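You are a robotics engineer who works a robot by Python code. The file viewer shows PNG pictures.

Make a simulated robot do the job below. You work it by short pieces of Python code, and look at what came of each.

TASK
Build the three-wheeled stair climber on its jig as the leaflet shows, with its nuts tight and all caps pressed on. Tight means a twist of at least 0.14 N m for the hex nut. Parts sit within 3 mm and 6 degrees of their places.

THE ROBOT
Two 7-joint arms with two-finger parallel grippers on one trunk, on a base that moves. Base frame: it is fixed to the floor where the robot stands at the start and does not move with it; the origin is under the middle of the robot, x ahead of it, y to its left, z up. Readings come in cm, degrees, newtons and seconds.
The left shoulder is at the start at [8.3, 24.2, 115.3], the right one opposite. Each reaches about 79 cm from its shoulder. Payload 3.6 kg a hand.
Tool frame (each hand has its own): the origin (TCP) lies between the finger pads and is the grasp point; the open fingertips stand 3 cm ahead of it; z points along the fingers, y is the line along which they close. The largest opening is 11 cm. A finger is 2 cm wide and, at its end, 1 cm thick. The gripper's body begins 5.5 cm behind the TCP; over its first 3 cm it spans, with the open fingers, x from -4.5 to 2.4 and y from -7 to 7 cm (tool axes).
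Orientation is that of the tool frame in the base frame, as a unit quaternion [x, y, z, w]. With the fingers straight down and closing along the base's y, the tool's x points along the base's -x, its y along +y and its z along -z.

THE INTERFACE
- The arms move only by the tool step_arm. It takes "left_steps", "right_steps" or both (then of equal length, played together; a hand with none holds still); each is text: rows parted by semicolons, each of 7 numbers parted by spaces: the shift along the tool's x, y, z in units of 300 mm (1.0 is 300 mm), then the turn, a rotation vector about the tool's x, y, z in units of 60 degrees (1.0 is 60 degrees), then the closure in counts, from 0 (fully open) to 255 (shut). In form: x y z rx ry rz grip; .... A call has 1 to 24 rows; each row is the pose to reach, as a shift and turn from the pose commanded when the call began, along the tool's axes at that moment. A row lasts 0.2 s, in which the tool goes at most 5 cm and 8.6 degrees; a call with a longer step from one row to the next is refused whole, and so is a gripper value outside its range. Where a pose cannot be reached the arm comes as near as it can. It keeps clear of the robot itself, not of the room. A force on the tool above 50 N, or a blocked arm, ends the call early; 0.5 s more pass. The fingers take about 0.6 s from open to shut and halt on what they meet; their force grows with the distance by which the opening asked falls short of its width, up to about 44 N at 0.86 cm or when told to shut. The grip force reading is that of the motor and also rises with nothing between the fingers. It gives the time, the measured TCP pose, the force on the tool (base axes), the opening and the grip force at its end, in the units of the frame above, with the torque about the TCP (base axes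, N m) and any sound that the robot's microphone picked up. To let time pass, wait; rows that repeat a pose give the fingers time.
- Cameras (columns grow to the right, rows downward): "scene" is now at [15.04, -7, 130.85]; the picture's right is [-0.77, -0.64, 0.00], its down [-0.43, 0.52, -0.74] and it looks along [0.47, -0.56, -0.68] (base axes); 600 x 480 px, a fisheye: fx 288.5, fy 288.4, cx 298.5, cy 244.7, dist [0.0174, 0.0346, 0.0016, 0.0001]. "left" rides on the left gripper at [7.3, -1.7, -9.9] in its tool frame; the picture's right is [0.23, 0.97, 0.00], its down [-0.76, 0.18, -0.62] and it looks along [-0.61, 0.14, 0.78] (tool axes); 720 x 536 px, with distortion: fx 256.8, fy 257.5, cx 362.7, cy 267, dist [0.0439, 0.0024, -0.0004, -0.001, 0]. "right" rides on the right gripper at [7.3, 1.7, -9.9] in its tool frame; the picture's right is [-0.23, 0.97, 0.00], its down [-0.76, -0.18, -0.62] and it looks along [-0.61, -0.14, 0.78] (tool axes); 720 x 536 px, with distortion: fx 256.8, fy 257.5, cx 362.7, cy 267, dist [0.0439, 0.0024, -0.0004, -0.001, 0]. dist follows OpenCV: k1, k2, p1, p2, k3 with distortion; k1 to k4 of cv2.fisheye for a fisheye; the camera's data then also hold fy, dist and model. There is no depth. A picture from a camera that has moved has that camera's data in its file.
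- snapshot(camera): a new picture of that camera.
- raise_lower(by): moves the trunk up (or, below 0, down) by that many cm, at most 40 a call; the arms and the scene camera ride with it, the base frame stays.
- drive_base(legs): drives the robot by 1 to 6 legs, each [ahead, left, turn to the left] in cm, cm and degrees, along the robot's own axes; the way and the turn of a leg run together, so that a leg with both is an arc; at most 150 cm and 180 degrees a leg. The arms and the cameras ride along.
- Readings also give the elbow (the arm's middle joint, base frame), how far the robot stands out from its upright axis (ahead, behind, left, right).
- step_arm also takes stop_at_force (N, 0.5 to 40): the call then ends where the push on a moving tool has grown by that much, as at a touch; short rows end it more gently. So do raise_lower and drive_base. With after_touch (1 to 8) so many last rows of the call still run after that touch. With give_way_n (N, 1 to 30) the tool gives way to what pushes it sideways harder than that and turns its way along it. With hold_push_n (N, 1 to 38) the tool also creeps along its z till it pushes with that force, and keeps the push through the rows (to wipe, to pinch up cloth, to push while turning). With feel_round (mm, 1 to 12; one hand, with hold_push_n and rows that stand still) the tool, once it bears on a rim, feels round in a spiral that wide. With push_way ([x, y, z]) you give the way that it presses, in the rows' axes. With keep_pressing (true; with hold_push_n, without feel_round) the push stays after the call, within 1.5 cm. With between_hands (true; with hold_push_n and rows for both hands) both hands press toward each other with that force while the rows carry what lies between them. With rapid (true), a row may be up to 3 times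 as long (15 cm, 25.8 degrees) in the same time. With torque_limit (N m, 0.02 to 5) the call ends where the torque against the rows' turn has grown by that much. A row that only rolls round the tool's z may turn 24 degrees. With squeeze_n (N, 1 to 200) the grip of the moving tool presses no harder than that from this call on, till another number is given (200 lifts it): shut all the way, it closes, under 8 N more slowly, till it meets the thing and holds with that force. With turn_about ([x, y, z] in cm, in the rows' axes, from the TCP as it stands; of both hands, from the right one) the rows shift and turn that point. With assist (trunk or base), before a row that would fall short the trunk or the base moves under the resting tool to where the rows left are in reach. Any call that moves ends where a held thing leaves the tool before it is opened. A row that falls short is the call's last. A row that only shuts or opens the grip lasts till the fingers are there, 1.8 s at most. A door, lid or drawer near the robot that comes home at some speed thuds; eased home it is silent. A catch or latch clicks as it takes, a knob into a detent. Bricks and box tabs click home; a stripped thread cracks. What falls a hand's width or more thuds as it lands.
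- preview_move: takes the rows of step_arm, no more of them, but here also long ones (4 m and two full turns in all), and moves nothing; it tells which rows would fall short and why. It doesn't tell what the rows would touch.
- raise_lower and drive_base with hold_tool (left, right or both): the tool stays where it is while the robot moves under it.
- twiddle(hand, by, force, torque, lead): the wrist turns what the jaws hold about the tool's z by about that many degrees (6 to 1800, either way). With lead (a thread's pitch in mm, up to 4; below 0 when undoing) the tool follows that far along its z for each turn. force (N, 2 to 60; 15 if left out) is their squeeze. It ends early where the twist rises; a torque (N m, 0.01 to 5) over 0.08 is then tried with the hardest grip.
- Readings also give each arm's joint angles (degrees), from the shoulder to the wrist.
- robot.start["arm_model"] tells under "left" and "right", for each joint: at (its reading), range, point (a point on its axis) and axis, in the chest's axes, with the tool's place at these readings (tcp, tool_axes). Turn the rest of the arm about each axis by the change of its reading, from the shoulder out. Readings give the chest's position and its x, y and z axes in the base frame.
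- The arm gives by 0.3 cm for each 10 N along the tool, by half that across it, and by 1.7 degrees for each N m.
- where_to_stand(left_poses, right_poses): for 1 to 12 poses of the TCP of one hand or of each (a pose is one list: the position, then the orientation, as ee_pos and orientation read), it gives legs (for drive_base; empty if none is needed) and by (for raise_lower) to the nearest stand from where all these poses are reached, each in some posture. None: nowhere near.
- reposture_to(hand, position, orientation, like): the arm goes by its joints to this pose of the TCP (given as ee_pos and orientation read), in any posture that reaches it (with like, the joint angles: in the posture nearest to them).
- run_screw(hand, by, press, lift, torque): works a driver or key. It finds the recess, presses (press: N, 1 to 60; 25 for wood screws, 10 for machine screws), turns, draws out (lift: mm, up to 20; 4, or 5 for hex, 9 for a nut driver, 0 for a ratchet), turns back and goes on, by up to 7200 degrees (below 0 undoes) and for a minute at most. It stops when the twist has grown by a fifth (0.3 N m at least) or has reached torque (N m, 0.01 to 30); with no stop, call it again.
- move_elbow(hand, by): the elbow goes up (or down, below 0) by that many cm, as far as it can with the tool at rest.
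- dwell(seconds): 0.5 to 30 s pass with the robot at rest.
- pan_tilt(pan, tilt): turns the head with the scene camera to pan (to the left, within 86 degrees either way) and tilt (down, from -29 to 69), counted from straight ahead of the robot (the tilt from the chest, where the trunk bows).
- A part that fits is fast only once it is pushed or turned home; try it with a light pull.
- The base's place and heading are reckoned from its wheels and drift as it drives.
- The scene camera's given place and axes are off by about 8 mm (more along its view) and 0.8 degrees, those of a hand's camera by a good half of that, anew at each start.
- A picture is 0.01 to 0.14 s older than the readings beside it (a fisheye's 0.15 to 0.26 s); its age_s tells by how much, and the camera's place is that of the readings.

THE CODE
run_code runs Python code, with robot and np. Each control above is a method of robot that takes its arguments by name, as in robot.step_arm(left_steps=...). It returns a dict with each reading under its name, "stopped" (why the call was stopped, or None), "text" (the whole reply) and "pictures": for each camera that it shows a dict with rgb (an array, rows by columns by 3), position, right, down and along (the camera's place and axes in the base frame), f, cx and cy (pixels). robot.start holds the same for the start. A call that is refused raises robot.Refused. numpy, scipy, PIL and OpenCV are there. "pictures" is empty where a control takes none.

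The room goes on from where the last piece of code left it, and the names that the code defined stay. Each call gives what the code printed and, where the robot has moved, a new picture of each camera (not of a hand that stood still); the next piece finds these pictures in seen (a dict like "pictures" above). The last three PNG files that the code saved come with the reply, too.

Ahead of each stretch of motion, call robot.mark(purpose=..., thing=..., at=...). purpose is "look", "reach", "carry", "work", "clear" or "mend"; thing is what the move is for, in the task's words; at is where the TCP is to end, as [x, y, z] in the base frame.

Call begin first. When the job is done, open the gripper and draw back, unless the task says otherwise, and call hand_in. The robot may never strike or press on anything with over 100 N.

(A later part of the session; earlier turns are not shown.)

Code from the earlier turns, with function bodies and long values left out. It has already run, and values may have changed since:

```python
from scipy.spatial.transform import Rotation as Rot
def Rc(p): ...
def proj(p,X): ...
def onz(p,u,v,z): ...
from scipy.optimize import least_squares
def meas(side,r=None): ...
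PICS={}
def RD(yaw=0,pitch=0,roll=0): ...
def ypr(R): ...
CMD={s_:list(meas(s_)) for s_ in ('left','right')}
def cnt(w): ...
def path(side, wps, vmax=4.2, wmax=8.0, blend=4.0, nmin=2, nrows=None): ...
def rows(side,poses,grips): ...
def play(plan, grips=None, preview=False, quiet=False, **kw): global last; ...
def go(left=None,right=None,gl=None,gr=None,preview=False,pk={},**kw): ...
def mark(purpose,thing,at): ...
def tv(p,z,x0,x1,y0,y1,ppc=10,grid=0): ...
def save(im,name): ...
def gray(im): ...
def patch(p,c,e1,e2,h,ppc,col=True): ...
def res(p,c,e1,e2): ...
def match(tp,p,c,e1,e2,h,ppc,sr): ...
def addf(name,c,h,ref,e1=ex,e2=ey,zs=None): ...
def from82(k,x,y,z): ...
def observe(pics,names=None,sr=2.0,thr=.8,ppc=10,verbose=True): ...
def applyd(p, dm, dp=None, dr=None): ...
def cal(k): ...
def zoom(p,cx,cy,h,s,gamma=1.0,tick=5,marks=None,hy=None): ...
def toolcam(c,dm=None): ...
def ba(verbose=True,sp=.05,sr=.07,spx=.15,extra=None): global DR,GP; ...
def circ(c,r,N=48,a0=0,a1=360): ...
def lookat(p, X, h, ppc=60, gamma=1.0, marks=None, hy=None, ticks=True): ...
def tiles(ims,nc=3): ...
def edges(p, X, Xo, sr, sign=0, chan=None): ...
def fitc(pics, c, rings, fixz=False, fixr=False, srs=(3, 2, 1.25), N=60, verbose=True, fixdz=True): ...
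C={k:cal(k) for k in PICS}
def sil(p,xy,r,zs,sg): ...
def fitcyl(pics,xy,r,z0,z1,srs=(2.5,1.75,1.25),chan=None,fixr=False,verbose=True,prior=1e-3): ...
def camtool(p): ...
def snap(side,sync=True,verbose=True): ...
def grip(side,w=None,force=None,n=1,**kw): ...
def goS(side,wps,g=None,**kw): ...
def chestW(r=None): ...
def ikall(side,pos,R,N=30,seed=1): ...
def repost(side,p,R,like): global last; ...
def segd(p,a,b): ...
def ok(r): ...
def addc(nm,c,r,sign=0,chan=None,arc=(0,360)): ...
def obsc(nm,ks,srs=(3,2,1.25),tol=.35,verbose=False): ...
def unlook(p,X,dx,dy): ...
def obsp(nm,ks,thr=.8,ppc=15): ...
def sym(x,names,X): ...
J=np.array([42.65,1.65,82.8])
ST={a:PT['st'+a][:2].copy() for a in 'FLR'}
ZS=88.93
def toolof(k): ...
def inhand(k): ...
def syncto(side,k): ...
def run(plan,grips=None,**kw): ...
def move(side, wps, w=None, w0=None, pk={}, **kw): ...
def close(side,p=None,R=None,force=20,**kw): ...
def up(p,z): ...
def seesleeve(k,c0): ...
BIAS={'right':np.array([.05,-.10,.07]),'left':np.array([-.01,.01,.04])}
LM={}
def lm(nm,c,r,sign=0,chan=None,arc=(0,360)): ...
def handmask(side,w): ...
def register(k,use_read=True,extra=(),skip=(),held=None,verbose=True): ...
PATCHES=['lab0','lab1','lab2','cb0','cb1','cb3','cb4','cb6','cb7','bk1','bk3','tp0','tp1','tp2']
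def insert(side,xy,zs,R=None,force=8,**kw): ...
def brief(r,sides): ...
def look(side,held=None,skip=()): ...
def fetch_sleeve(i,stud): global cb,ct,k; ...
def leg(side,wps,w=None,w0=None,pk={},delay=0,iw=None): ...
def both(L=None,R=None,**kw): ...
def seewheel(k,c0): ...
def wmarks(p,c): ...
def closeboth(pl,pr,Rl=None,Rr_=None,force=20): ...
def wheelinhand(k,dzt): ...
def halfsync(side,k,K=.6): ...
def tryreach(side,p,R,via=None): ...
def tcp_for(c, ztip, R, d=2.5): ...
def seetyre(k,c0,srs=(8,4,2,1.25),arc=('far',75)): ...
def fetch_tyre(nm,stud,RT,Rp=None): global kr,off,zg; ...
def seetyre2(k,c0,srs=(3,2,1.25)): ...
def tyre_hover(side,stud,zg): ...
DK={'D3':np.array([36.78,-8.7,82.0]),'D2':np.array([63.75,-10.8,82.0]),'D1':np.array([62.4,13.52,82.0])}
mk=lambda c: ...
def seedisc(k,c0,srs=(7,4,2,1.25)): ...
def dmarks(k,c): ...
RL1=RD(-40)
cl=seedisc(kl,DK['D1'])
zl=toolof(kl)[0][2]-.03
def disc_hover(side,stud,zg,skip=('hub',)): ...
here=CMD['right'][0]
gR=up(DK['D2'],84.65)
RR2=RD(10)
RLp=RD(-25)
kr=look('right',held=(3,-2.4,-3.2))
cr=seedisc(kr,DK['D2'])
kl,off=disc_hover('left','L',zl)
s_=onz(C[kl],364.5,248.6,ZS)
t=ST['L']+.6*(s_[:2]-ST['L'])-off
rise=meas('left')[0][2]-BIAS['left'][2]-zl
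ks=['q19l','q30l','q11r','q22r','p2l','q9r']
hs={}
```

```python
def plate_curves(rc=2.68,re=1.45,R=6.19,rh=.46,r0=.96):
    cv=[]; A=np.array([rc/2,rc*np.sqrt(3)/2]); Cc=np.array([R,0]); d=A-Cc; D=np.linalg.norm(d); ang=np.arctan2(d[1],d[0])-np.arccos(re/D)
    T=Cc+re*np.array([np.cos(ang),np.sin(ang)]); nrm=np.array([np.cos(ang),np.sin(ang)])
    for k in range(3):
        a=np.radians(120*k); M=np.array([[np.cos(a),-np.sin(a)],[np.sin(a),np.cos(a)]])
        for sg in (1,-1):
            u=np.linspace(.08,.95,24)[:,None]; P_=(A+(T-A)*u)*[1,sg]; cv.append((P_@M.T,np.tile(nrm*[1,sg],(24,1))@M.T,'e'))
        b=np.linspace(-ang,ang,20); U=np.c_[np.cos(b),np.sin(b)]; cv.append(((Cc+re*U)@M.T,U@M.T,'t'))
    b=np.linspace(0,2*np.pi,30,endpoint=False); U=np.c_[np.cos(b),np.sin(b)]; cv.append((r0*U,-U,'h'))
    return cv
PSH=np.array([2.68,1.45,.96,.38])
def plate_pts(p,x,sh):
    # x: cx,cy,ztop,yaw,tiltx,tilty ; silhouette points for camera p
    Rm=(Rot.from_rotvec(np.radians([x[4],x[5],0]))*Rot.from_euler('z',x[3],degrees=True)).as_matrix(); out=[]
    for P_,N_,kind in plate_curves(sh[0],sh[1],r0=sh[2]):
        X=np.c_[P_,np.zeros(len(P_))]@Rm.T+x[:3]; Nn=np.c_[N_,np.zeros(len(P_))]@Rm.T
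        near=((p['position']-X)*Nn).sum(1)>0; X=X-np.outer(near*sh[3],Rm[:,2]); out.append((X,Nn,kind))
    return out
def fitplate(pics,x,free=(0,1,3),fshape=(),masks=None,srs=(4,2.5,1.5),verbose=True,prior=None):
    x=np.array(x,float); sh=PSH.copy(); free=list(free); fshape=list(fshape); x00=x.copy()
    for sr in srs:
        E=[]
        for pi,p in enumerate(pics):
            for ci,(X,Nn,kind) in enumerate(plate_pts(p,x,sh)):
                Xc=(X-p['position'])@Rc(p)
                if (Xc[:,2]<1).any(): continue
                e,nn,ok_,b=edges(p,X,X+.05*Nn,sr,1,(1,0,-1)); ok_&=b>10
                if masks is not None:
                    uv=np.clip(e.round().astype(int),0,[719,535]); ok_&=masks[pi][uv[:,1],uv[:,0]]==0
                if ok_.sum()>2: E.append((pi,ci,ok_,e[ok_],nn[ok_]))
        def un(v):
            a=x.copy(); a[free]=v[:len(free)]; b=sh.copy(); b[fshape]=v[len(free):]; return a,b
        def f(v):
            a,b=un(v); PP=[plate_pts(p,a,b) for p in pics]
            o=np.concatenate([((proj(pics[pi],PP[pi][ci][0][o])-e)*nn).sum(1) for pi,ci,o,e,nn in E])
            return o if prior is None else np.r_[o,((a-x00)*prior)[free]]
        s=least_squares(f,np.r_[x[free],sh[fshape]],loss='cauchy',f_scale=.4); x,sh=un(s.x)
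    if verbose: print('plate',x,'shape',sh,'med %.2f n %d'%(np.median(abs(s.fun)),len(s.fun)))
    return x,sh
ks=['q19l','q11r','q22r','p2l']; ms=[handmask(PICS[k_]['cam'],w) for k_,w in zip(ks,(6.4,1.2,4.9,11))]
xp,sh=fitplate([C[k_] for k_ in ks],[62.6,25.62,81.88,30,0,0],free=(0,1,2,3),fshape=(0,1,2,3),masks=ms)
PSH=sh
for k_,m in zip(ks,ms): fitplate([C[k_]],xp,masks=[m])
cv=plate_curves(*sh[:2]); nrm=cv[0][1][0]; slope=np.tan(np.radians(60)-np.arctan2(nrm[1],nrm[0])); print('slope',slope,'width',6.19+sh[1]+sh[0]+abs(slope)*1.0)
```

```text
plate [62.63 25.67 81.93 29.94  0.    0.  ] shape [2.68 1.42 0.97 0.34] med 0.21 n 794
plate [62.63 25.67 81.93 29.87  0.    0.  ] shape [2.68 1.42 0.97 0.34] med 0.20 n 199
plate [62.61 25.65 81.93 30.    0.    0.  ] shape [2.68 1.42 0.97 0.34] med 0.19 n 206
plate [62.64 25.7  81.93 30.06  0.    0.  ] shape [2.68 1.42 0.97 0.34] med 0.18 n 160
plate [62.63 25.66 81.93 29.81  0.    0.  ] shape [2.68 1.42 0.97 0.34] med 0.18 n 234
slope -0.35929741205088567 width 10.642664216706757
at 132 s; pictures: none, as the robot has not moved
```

```python
zr=toolof(kr)[0][2]
r=close('right',up(cr,CMD['right'][0][2]),RR2,25); assert 5.5<r['right_opening']<5.9
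gP=np.array([xp[0],xp[1]-2.285,85.5]); here=CMD['left'][0]; RPL=RD(0)
mark("carry","black wheel disc",up(ST['F'],zr+4))
r=both(L=leg('left',[(up(here,94),RD(-23)),(up(gP,92),RPL),(gP,RPL)],w0=6.9,w=11,iw=3,pk=dict(vmax=3.6,blend=2.4)),
       R=leg('right',[(up(cr,93.5),RR2),(up(ST['F'],94.5),RR2),(up(ST['F'],zr+5.7),RR2)],delay=3,pk=dict(vmax=3.4,blend=2)))
kl=look('left',skip=('tp0','tp1','tp2'))
xl,_=fitplate([C[kl]],xp,masks=[handmask('left',11)]); print('plate-tcp',xl[:3]-toolof(kl)[0])
def pmarks(k,x): return [(proj(C[k],np.vstack([X for X,_,_ in plate_pts(C[k],x,PSH)])[::2]),(255,0,0))]
save(zoom(C[kl],380,200,160,4,hy=110,marks=pmarks(kl,xl)),'b.png')
kr,off=disc_hover('right','F',zr)
```

```text
R t=133.1 pos [ 63.77 -10.56  84.79] ypr [10.06 -0.11 -0.12] err [-0.04 -0.04  0.16] F [ 0.11 -0.49  0.1 ] T [ 0.   -0.02  0.  ] open 5.66 gf 21.5
L t=137.4 pos [62.82 23.51 85.53] ypr [0.07 0.23 0.03] err [0.19 0.12 0.03] F [-0.61 -0.03 -0.1 ] T [-0.02  0.03  0.03] open 11.02 gf 0.0
R t=137.4 pos [48.9   1.75 90.42] ypr [10.06 -0.11 -0.  ] err [0.07 0.23 0.11] F [-0.37 -0.19  0.4 ] T [ 0.01 -0.03  0.02] open 5.66 gf 21.5
 reg q36l pose [62.81 23.5  85.47] [ 0.11  0.23 -0.06] dp [ 0.02 -0.01  0.02  0.04 -0.   -0.02] 
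plate [62.77 25.7  81.93 29.85  0.    0.  ] shape [2.68 1.42 0.97 0.34] med 0.27 n 234
plate-tcp [-0.04  2.19 -3.54]
 reg q37r pose [48.87  1.79 90.38] [10.02 -0.1   0.03] dp [-0.11 -0.11  0.08 -0.11 -0.   -0.04] sp0:0.3 sp1:0.5 sp2:0.7 pg1:0.2 pg2:0.5
c [48.87  1.79 87.91] r [1.15 2.91] dz [ 0.   -0.62] med [0.36 0.16] n [57, 54]
disc-tcp [ 0.01 -0.01] disc-stud [0.04 0.27]
at 137 s; pictures: scene, right, left, b.png, a.png
```

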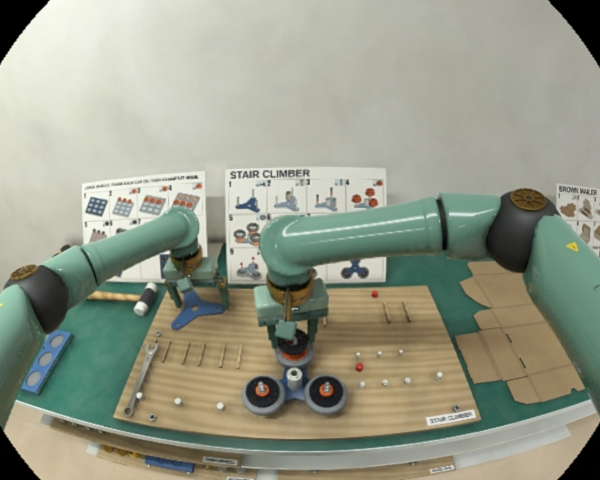

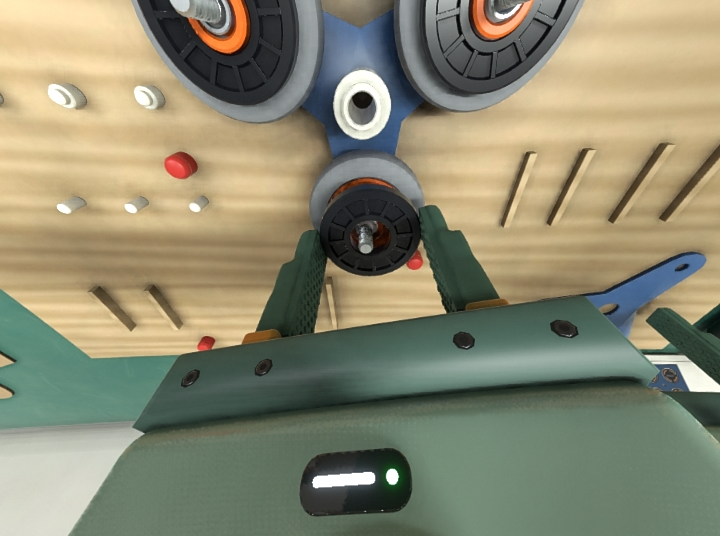

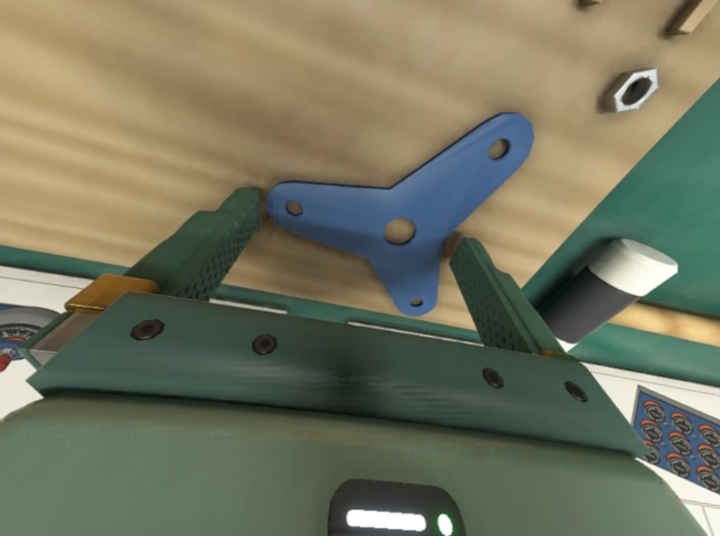

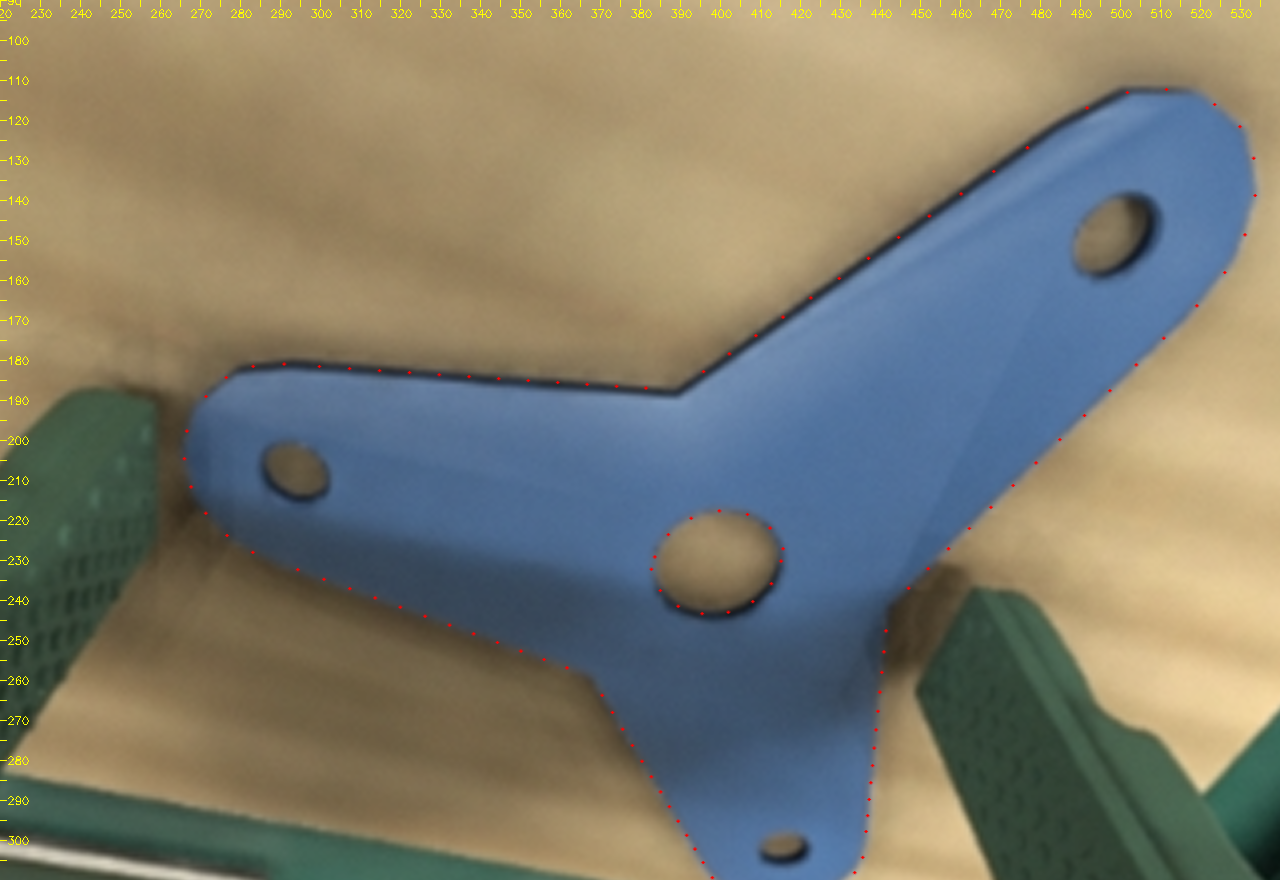

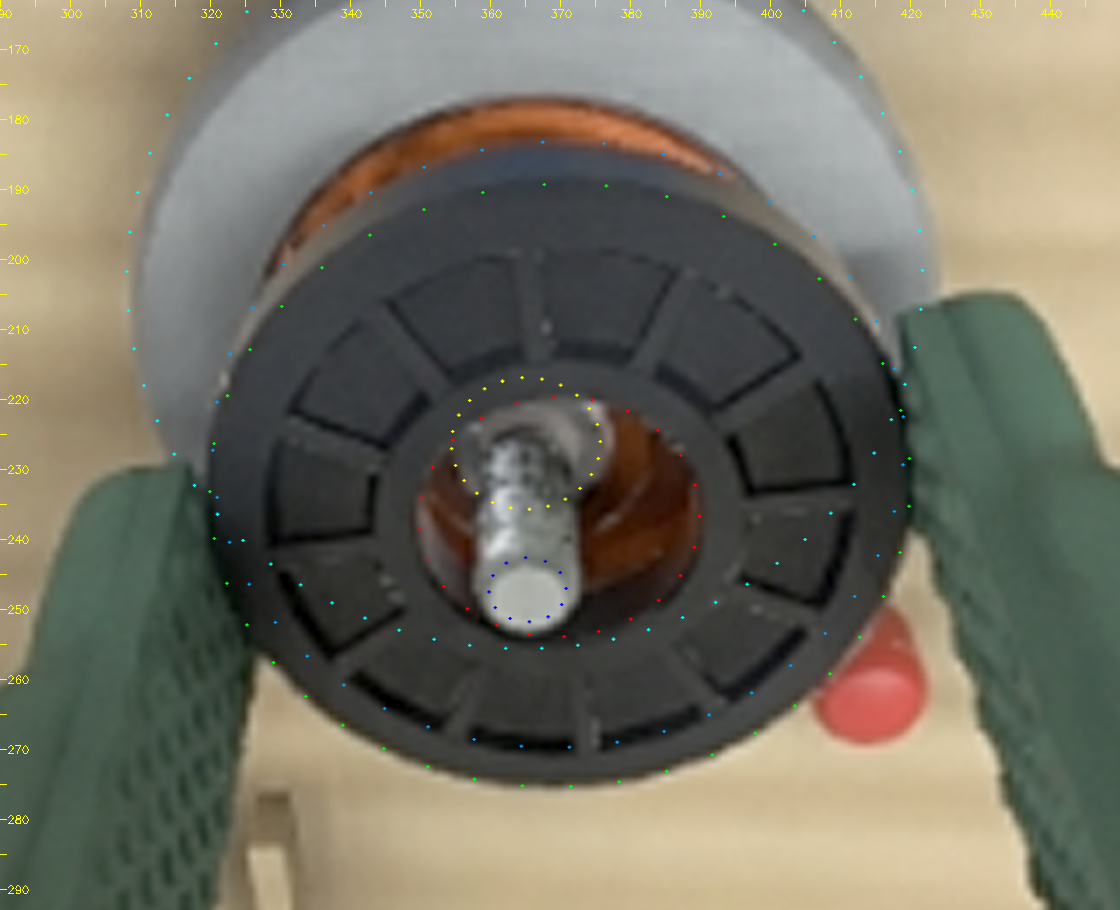

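```python
t=ST['F']+np.array([.03,.04])-off
r=insert('right',t,zr+np.array([5.3,4.85,4.3,3.95,3.68,3.68]),RR2,force=14)
rise=meas('right')[0][2]-BIAS['right'][2]-zr; print('rise',rise)
xl,_=fitplate([C[kl]],xl,free=(0,1,2,3),masks=[handmask('left',11)]); print('plate-tcp',xl[:3]-toolof(kl)[0])
xl2,_=fitplate([C[kl]],xl,free=(0,1,2,3,4,5),masks=[handmask('left',11)]); print('plate-tcp',xl2[:3]-toolof(kl)[0])
```

```text
R t=138.8 pos [49.01  1.59 88.73] ypr [10.06 -0.12  0.11] err [0.15 0.02 0.44] F [-0.3   0.86  6.7 ] T [0.01 0.03 0.  ] open 5.66 gf 21.3
  ! ['heard: snap']
rise 4.048299040339643
plate [62.78 25.7  81.92 29.86  0.    0.  ] shape [2.68 1.42 0.97 0.34] med 0.29 n 234
plate-tcp [-0.03  2.19 -3.55]
plate [62.77 25.7  81.92 29.83 -0.17  0.12] shape [2.68 1.42 0.97 0.34] med 0.27 n 234
plate-tcp [-0.04  2.2  -3.55]
at 139 s; pictures: scene, right
```

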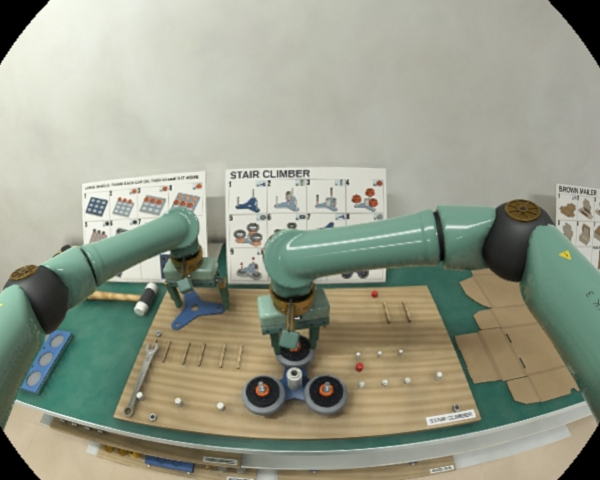

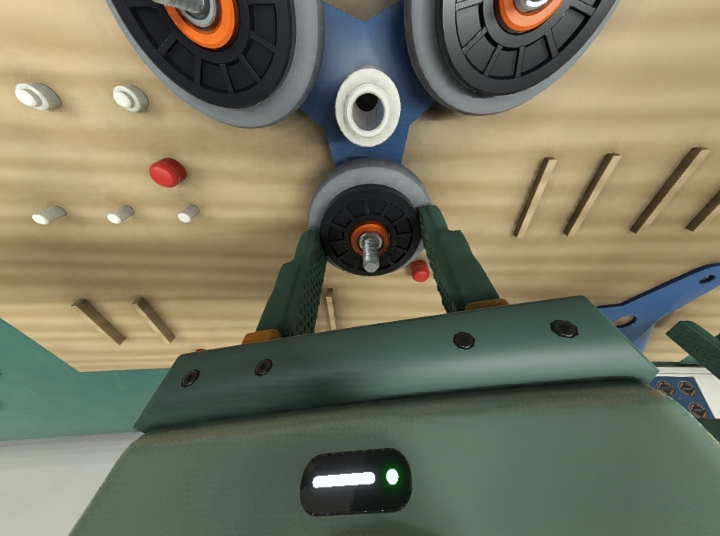

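```python
tpL=toolof(kl)[0]; CMD['left'][0]=tpL.copy()
g=np.array([xl[0],xl[1]-2.27,tpL[2]-.92])
mark("reach","top plate",g)
r=insert('left',g,[tpL[2]-.3,g[2]+.2,g[2],g[2]],RD(0),force=5)
kl=snap('left',sync=False,verbose=False); register(kl,skip=('tp0','tp1','tp2'))
xl2,_=fitplate([C[kl]],xl,free=(0,1,2,3),masks=[handmask('left',11)]); print('plate-tcp',xl2[:3]-toolof(kl)[0])
save(zoom(C[kl],380,200,160,4,hy=110,marks=pmarks(kl,xl2)),'b.png')
```

```text
L t=140.0 pos [62.59 23.48 84.62] ypr [0.07 0.23 0.03] err [-0.19  0.06  0.07] F [-0.01 -0.41  0.  ] T [ 0.03  0.02 -0.01] open 11.02 gf 0.0
 reg q38l pose [62.66 23.41 84.59] [ 0.08  0.24 -0.05] dp [-0.07  0.06 -0.01  0.03  0.   -0.  ] 
plate [62.69 25.68 81.99 29.84  0.    0.  ] shape [2.68 1.42 0.97 0.34] med 0.24 n 210
plate-tcp [ 0.03  2.27 -2.6 ]
at 140 s; pictures: scene, left, b.png
```

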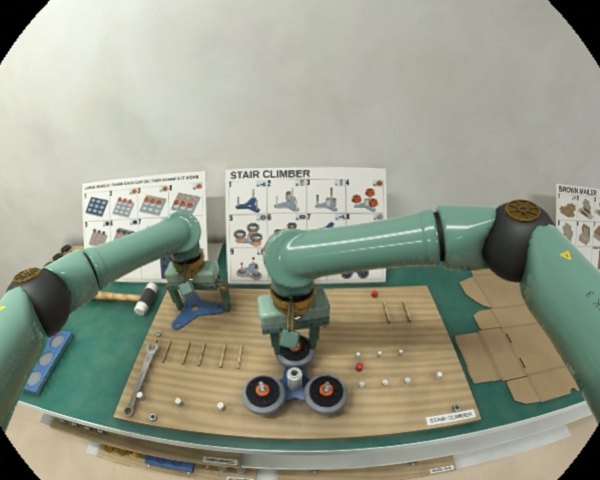

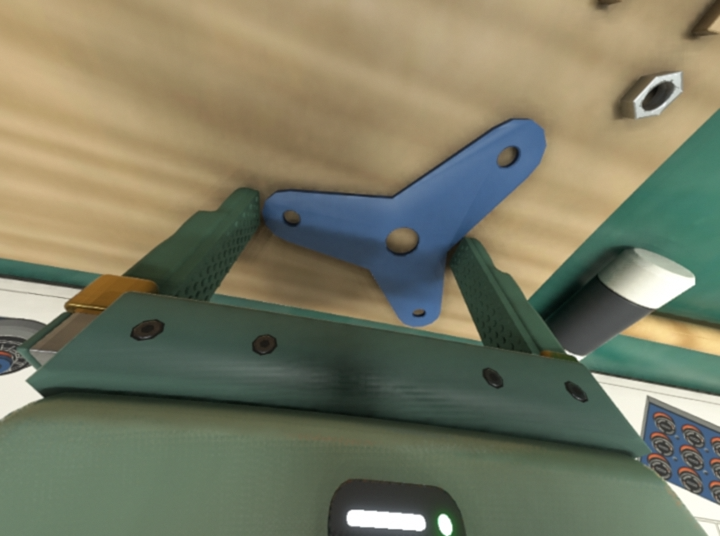

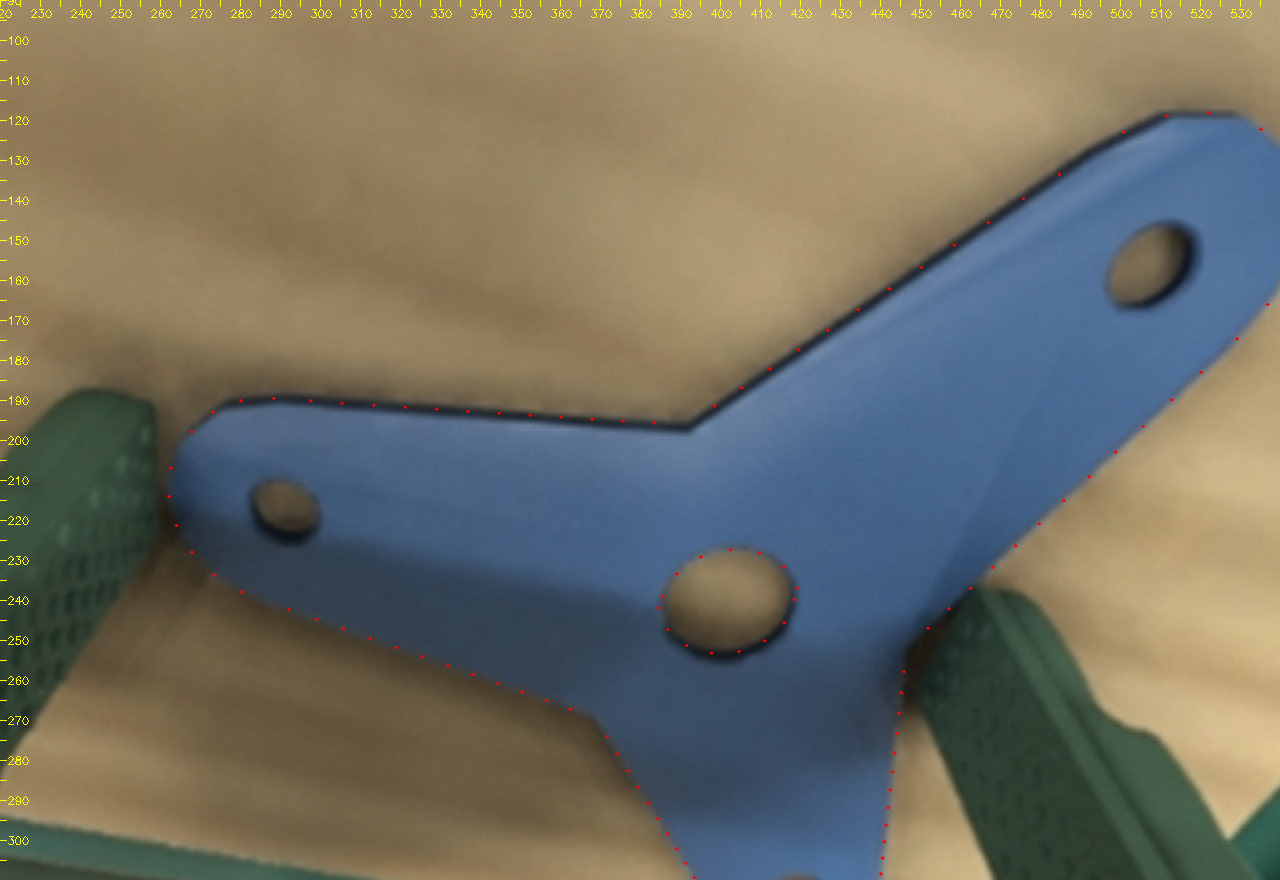

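```python
r=play({'left':[tuple(CMD['left'])]},{'left':255},squeeze_n=36)
kl=snap('left',sync=False,verbose=False); register(kl,skip=('tp0','tp1','tp2'))
xl2,_=fitplate([C[kl]],xl2,free=(0,1,2,3,4,5),masks=[handmask('left',10.5)]); print('plate-tcp',xl2[:3]-toolof(kl)[0],ypr(toolof(kl)[1]))
NU={'NR':np.array([35.0,-28.0,82.13]),'N1':np.array([34.7,27.8,82.13]),'N2':np.array([54.2,32.45,82.13])}
useN={'NR':['q4r','q15r','p3r','q5r'],'N1':['q14l','q17l','p2l','q18l'],'N2':['q19l','q36l','q38l','p2l']}
for nm in NU:
    c,rs,_=fitc([C[k_] for k_ in useN[nm]],NU[nm],[dict(r=.38,sign=1)],srs=(5,3,1.5)); NU[nm]=c
save(tiles([tv(C[k_],NU[nm][2],NU[nm][0]-1.5,NU[nm][0]+1.5,NU[nm][1]-1.5,NU[nm][1]+1.5,100) for nm in NU for k_ in useN[nm]],4),'a.png')
```

```text
L t=140.7 pos [62.77 23.3  84.72] ypr [0.07 0.23 0.03] err [-0.   -0.13  0.17] F [-1.03 -0.44  1.5 ] T [0.02 0.04 0.02] open 10.71 gf 34.7
 reg q39l pose [62.68 23.31 84.55] [ 0.1   0.25 -0.08] dp [ 0.11 -0.02  0.13  0.05  0.01 -0.01] 
plate [62.66 25.58 81.95 30.46  0.01 -0.25] shape [2.68 1.42 0.97 0.34] med 0.27 n 197
plate-tcp [-0.02  2.28 -2.6 ] [ 0.1   0.25 -0.08]
c [ 35.   -28.03  82.04] r [0.44] dz [0.] med [0.16 0.23 0.1  0.14] n [59, 55, 60, 60]
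c [34.61 27.58 82.18] r [0.43] dz [0.] med [0.44 0.17 0.22 0.42] n [55, 60, 60, 60]
c [54.27 32.62 82.13] r [0.39] dz [0.] med [0.41 0.49 0.32 0.17] n [60, 23, 30, 60]
at 141 s; pictures: scene, left, a.png
```

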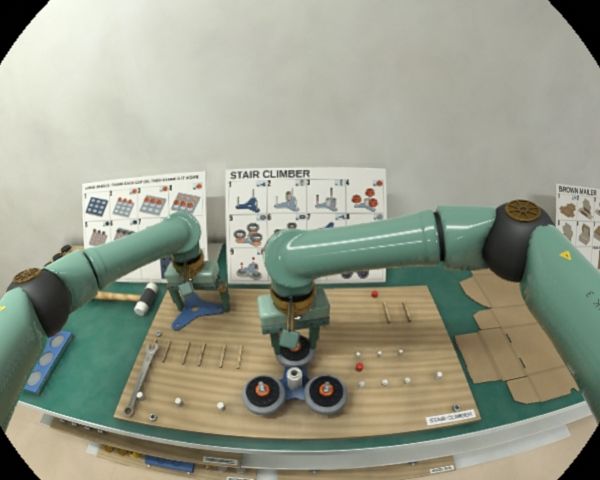

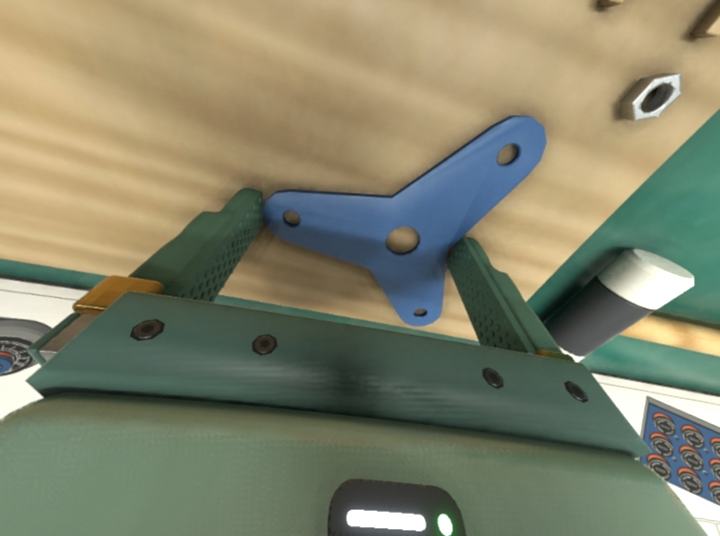

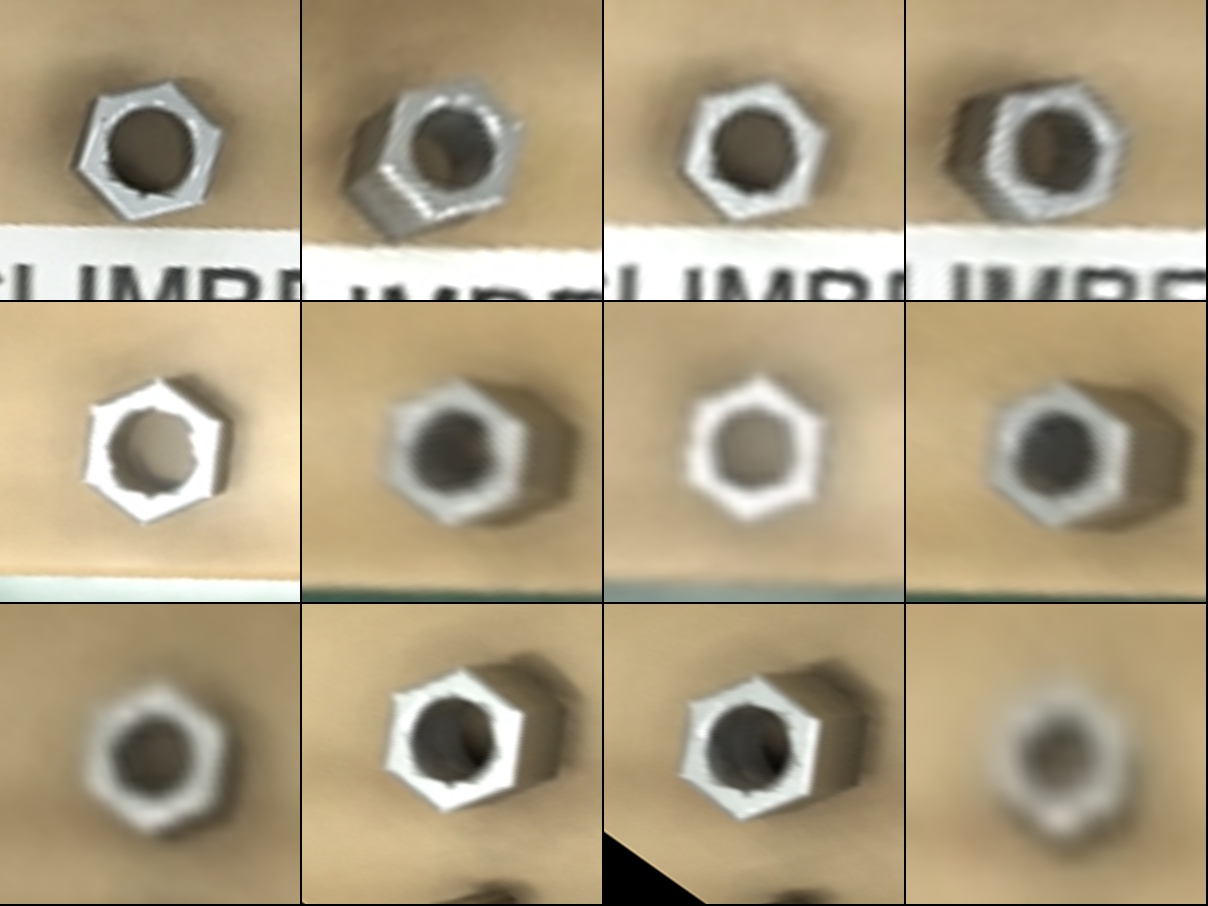

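```python
NU={'NR':np.array([35.0,-28.03,82.13]),'N1':np.array([34.62,27.58,82.13]),'N2':np.array([54.3,32.6,82.13])}; NY={'NR':-16.,'N1':-5.6,'N2':-6.4}
for nm in ('tp0','tp1','tp2'): PATCHES.remove(nm)
halfsync('left',kl)
tpL,RL_=toolof(kl); yaw0=ypr(RL_)[0]
dyaw=-1.2-xl2[3]; offP=Rot.from_euler('z',dyaw,degrees=True).apply(xl2[:3]-tpL)
RPJ=RD(yaw0+dyaw); tJ=J[:2]-offP[:2]; print(tJ,ypr(RPJ))
here=CMD['right'][0]; hl=CMD['left'][0]
mark("carry","top plate",up(tJ,89.7))
r=both(R=leg('right',[(up(here,94),RR2),(up(NU['NR'],93),RD(NY['NR'])),(up(NU['NR'],88),RD(NY['NR']))],w0=6.9,w=2.8,iw=4,pk=dict(vmax=4,blend=2.4)),
       L=leg('left',[(up(hl,94),RD(0)),(up(tJ,95),RPJ),(up(tJ,92.7),RPJ)],delay=4,pk=dict(vmax=3.0,wmax=5,blend=2.5)))
kl=look('left',held=(2,-2.4,-3.2),skip=('hub','sp0','pg1'))
tpL,RL_=toolof(kl)
x0=np.array([*(tpL+offP),-1.2,0,0]); 
save(zoom(C[kl],380,205,160,4,hy=125,marks=pmarks(kl,x0)+[(proj(C[kl],circ(up(ST[a],ZS),.3,12)),(255,255,0)) for a in 'FLR']),'b.png')
```

```text
[41.47 -0.3 ] [-31.56  -0.     0.  ]
L t=145.8 pos [41.55 -0.35 92.77] ypr [-31.5   -0.15   0.06] err [ 0.08 -0.05  0.07] F [ 0.55 -0.18 -2.1 ] T [-0.08  0.02  0.01] open 10.71 gf 34.3
R t=145.8 pos [ 35.2  -28.15  88.17] ypr [-15.9    0.11   0.03] err [ 0.2  -0.12  0.17] F [-0.12  0.08  0.3 ] T [-0.02  0.02 -0.04] open 2.78 gf 0.0
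 reg q40l pose [41.49 -0.39 92.71] [-31.58  -0.24   0.06] dp [-0.06 -0.01  0.08 -0.06  0.02 -0.08] pgA:0.1 lab0:0.4
at 146 s; pictures: scene, right, left, b.png
```

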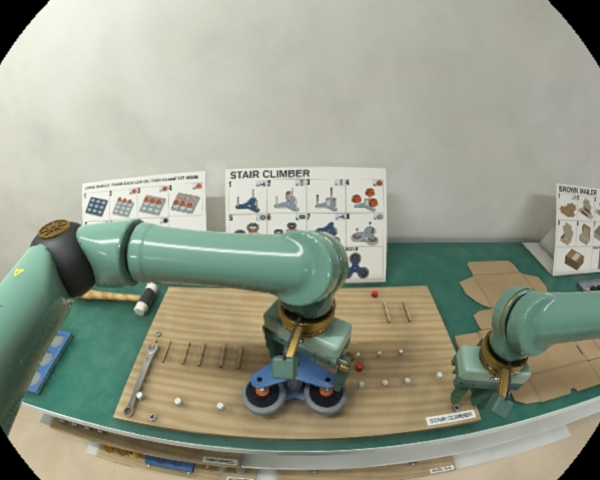

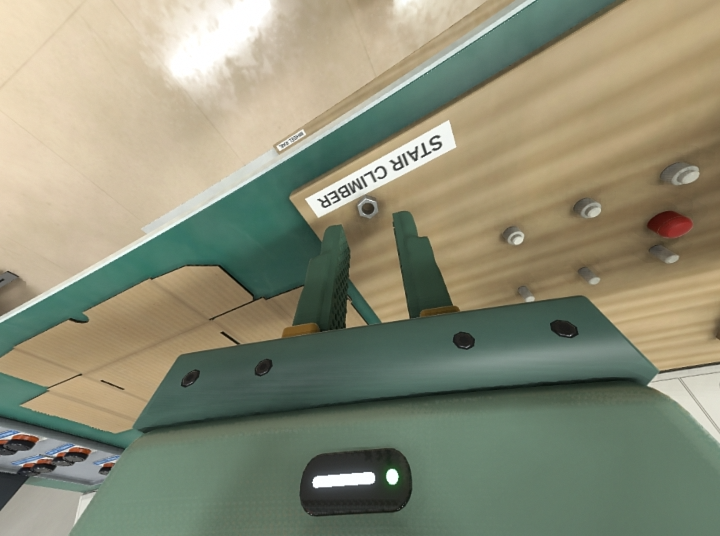

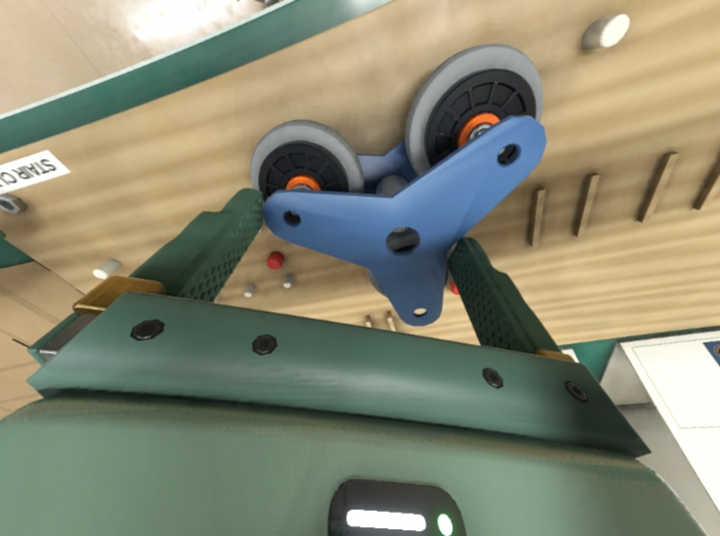

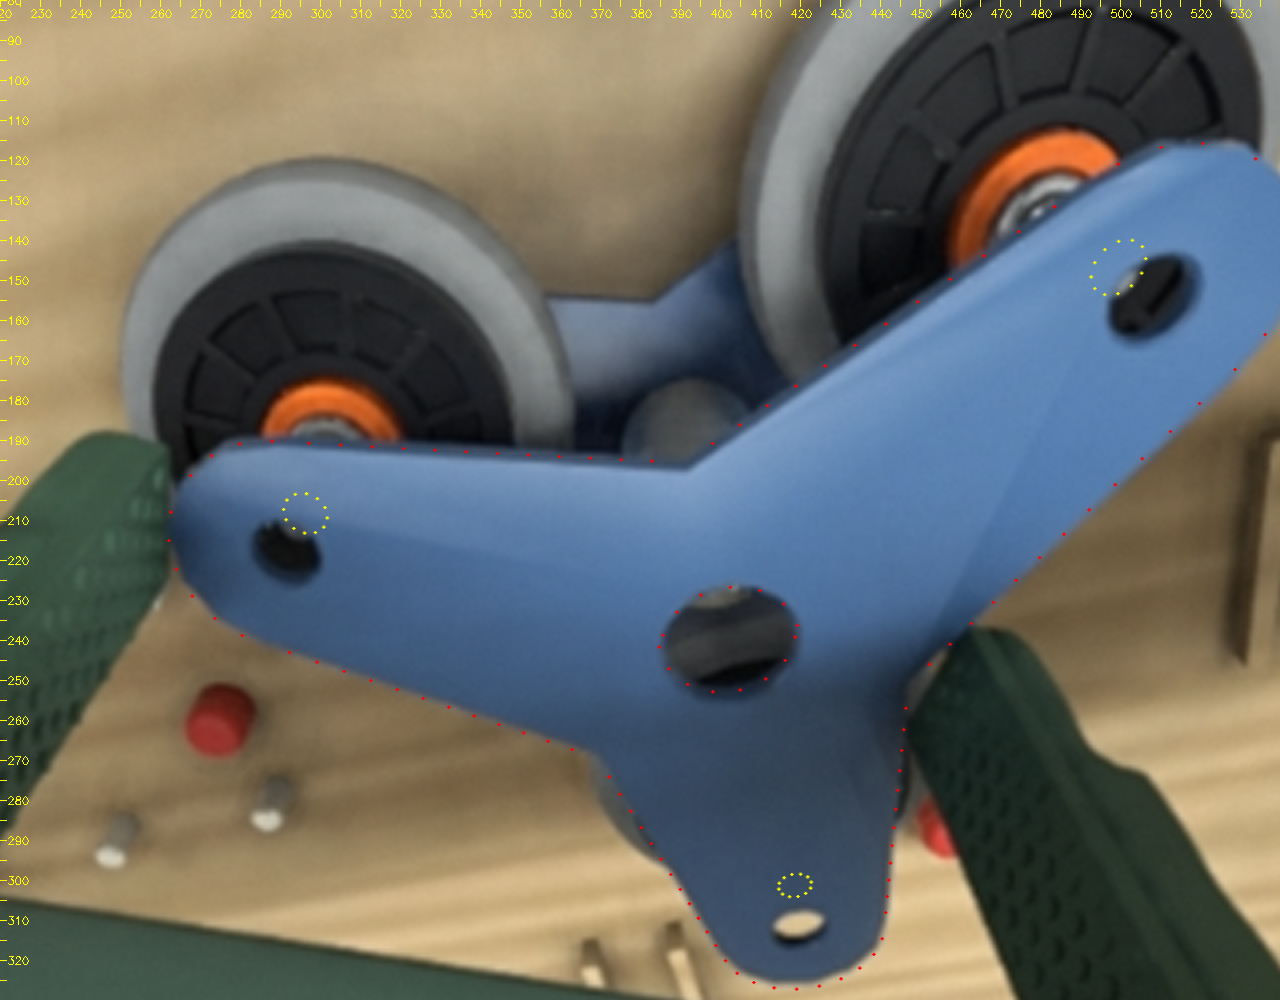

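```python
exl=[]
for nm in ('pgH','sp0','sp1'):
    g_=LM[nm]; c,rs,_=fitc([C[kl]],g_['c'],[dict(r=g_['r'],sign=-1)],fixz=True); exl.append((nm,g_['c'],proj(C[kl],c)[0])); print(nm,c-g_['c'])
# rails: near/far top ends from a registered view
cor=onz(C['q6r'],361.3,157.2,82.73); cor2=onz(C['q7r'],360.4,174.3,82.73); print(cor,cor2,proj(C[kl],cor))
register(kl,held=(2,-2.4,-3.2),skip=('hub','sp0','sp1','pgH','pg1'),extra=exl+[('cor',cor,np.array([383.3,155.3]))])
tpL,RL_=toolof(kl)
m=handmask('left',10.7); m[130:205,340:425]=1
x1,_=fitplate([C[kl]],np.array([*(tpL+offP),-1.2,0,0]),free=(0,1,2,3,4,5),masks=[m],srs=(2,1.5))
Rm=(Rot.from_rotvec(np.radians([x1[4],x1[5],0]))*Rot.from_euler('z',x1[3],degrees=True))
for a,an in zip('FLR',(0,120,240)):
    h=x1[:3]+Rm.apply([6.19*np.cos(np.radians(an)),6.19*np.sin(np.radians(an)),0]); 
    c,rs,_=fitc([C[kl]],h,[dict(r=.46,chan=(-1,0,1.5) if a=='F' else (0,0,1),sign=1,arc=('near',100))],fixz=True,verbose=False)
    print(a,'hole-stud',h[:2]-ST[a],h[2],'seen',c[:2]-ST[a],rs)
print(tpL,ypr(RL_),CMD['left'][0],ypr(CMD['left'][1]))
```

```text
c [ 42.07 -26.32  83.13] r [0.55] dz [0.] med [0.19] n [60]
pgH [ 0.03 -0.03  0.  ]
c [ 48.88 -10.99  82.79] r [0.34] dz [0.] med [0.13] n [60]
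sp0 [ 0.03 -0.02  0.  ]
c [ 48.78 -15.45  82.8 ] r [0.34] dz [0.] med [0.1] n [60]
sp1 [0.04 0.02 0.  ]
[39.97  1.73 82.73] [39.89  1.74 82.73] [[384.55 155.48]]
 reg q40l pose [41.49 -0.39 92.71] [-31.6   -0.24   0.06] dp [-0.06 -0.    0.08 -0.06  0.02 -0.1 ] pgH:0.1 sp0:0.2 sp1:0.4 cor:1.2 pgA:0.1 lab0:0.3
plate [42.66  1.57 90.11 -1.21  0.62  0.12] shape [2.68 1.42 0.97 0.34] med 0.35 n 167
F hole-stud [ 0.01 -0.08] 90.09719887601244 seen [-0.02 -0.1 ] [0.43]
L hole-stud [ 0.01 -0.08] 90.17608678484189 seen [-0.04 -0.15] [0.42]
R hole-stud [ 0.01 -0.08] 90.06011150278518 seen [ 0.01 -0.03] [0.45]
[41.49 -0.39 92.71] [-31.6   -0.24   0.06] [41.49 -0.36 92.71] [-31.57  -0.09   0.02]
at 146 s; pictures: none, as the robot has not moved
```

```python
t=CMD['left'][0][:2]+np.array([0,.07])
RPJ=CMD['left'][1]*Rot.from_rotvec([0,0,0])
r=insert('left',t,[92.3,92.0,91.7,91.4,90.8,90.25,89.95,89.7,89.55,89.55],RPJ,force=7)
kl=snap('left',sync=False,verbose=False); register(kl,held=(2,-2.4,-3.2),skip=('hub','pg1'))
save(zoom(C[kl],380,205,160,4,hy=125),'b.png')
```

```text
L t=148.1 pos [41.42 -0.37 89.87] ypr [-31.46   0.11   0.04] err [-0.07 -0.09  0.32] F [ 0.43 -1.44  3.7 ] T [-0.16 -0.09 -0.02] open 10.71 gf 34.3
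 reg q41l pose [41.42 -0.41 89.89] [-31.42   0.09  -0.  ] dp [ 0.01  0.02 -0.06  0.01 -0.02 -0.01]
at 148 s; pictures: scene, left, b.png
```

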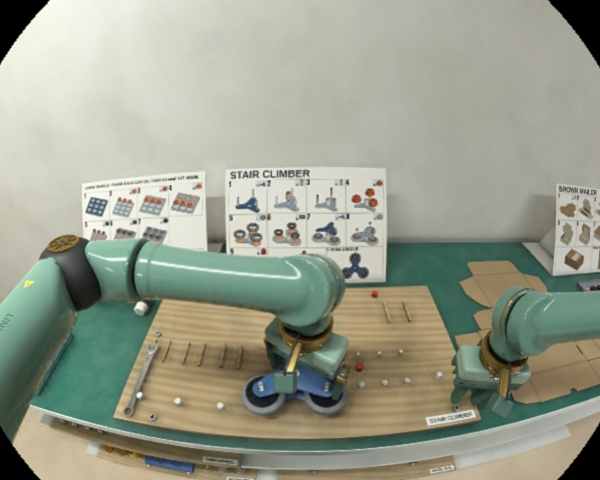

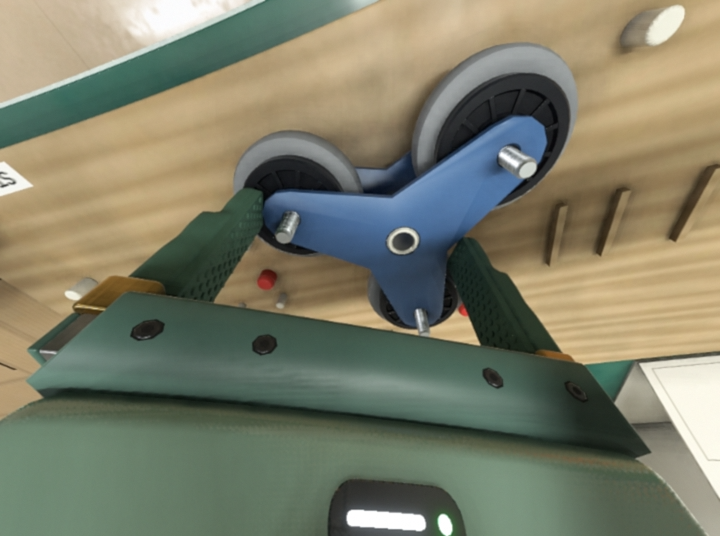

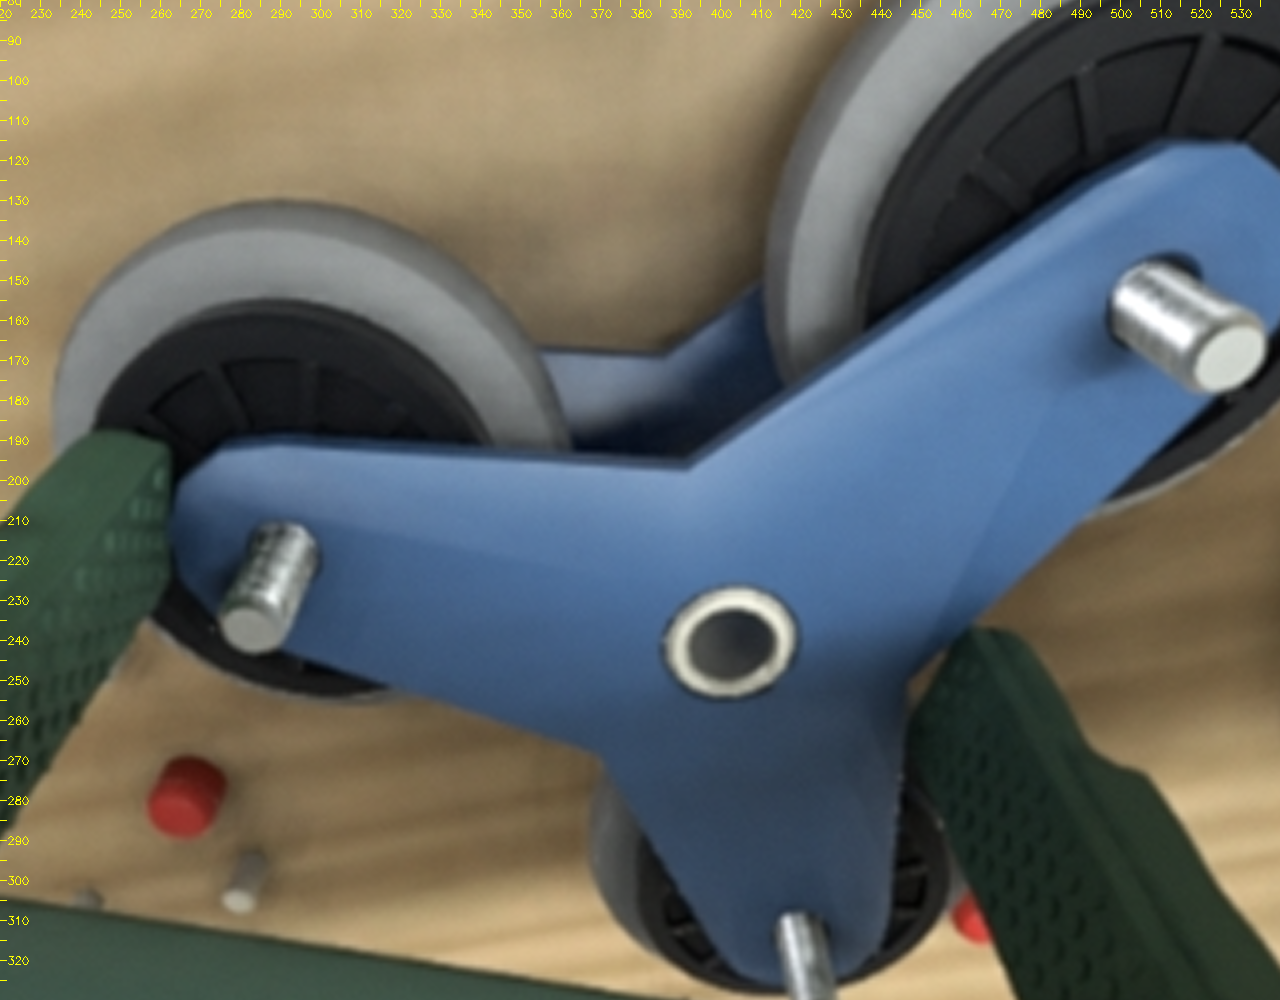

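```python
def hexpts(c,yaw,af=1.3,n=6):
    V=[np.array(c)+af/np.sqrt(3)*np.array([np.cos(np.radians(yaw+60*i)),np.sin(np.radians(yaw+60*i)),0]) for i in range(7)]
    return np.vstack([np.linspace(V[i],V[i+1],n,endpoint=False) for i in range(6)])
def seenut(k,c0,srs=(6,3,1.5)):
    c,rs,_=fitc([C[k]],c0,[dict(r=.43,sign=1)],fixz=True,srs=srs); return c
kr=look('right'); cr=seenut(kr,NU['NR']); print(cr)
gR=up(cr,84.63); gL=up(NU['N1'],84.63); here=CMD['left'][0]
mark("reach","hex nut",gR)
r=both(L=leg('left',[(up(here,91.3),None),(up(here,94),None),(up(gL,92.5),RD(NY['N1'])),(gL,RD(NY['N1']))],w0=11,w=2.8,iw=4,pk=dict(vmax=3.6,blend=2.0)),
       R=leg('right',[(gR,RD(NY['NR']))],delay=1,pk=dict(vmax=1.5)))
kl=look('left',held=(1,-2.4,-3.2)); kr=look('right',held=(1,-2.4,-3.2))
cl=seenut(kl,NU['N1']); cr=seenut(kr,NU['NR']); print('rel',cl-toolof(kl)[0],cr-toolof(kr)[0])
def nmarks(k,c,yaw): return [(proj(C[k],circ(c,.43,16)),(255,0,0)),(proj(C[k],hexpts(c,yaw,n=3)),(0,255,0))]
save(np.hstack([zoom(C[kl],360,230,35,8,marks=nmarks(kl,cl,NY['N1'])),zoom(C[kr],370,232,35,8,marks=nmarks(kr,cr,NY['NR']))]),'a.png')
```

```text
reg q42r pose [ 35.09 -28.01  88.09] [-15.91   0.02   0.11] dp [ 0.01  0.07 -0.15 -0.01 -0.01  0.08] sp0:0.2 pg1:0.2 pg2:0.4 pg3:0.3 lab0:0.0 lab1:0.1 lab2:0.1 cb6:0.5
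c [ 34.98 -28.02  82.13] r [0.43] dz [0.] med [0.08] n [60]
[ 34.98 -28.02  82.13]
L t=151.8 pos [34.51 27.64 84.62] ypr [-5.49 -0.13  0.1 ] err [-0.11  0.06 -0.01] F [-0.98 -0.22  0.4 ] T [-0.01 -0.03 -0.03] open 3.05 gf 0.1
R t=151.8 pos [ 35.12 -28.22  84.7 ] ypr [-15.9    0.11   0.03] err [ 0.15 -0.2   0.07] F [-0.53  0.09  0.4 ] T [-0.05  0.03 -0.02] open 2.78 gf 0.0
 reg q43l pose [34.4  27.61 84.6 ] [-5.51 -0.08  0.04] dp [ 0.12  0.02 -0.02  0.03  0.02  0.01] 
 reg q44r pose [ 35.02 -28.12  84.58] [-15.94   0.14   0.02] dp [-0.1  -0.05 -0.01 -0.04  0.03  0.07] pg2:0.3 pg3:0.3 lab0:0.8 cb6:0.2
c [34.57 27.66 82.13] r [0.41] dz [0.] med [0.1] n [60]
c [ 35.   -27.98  82.13] r [0.43] dz [0.] med [0.08] n [60]
rel [ 0.17  0.04 -2.47] [-0.02  0.14 -2.45]
at 152 s; pictures: scene, right, left, a.png
```

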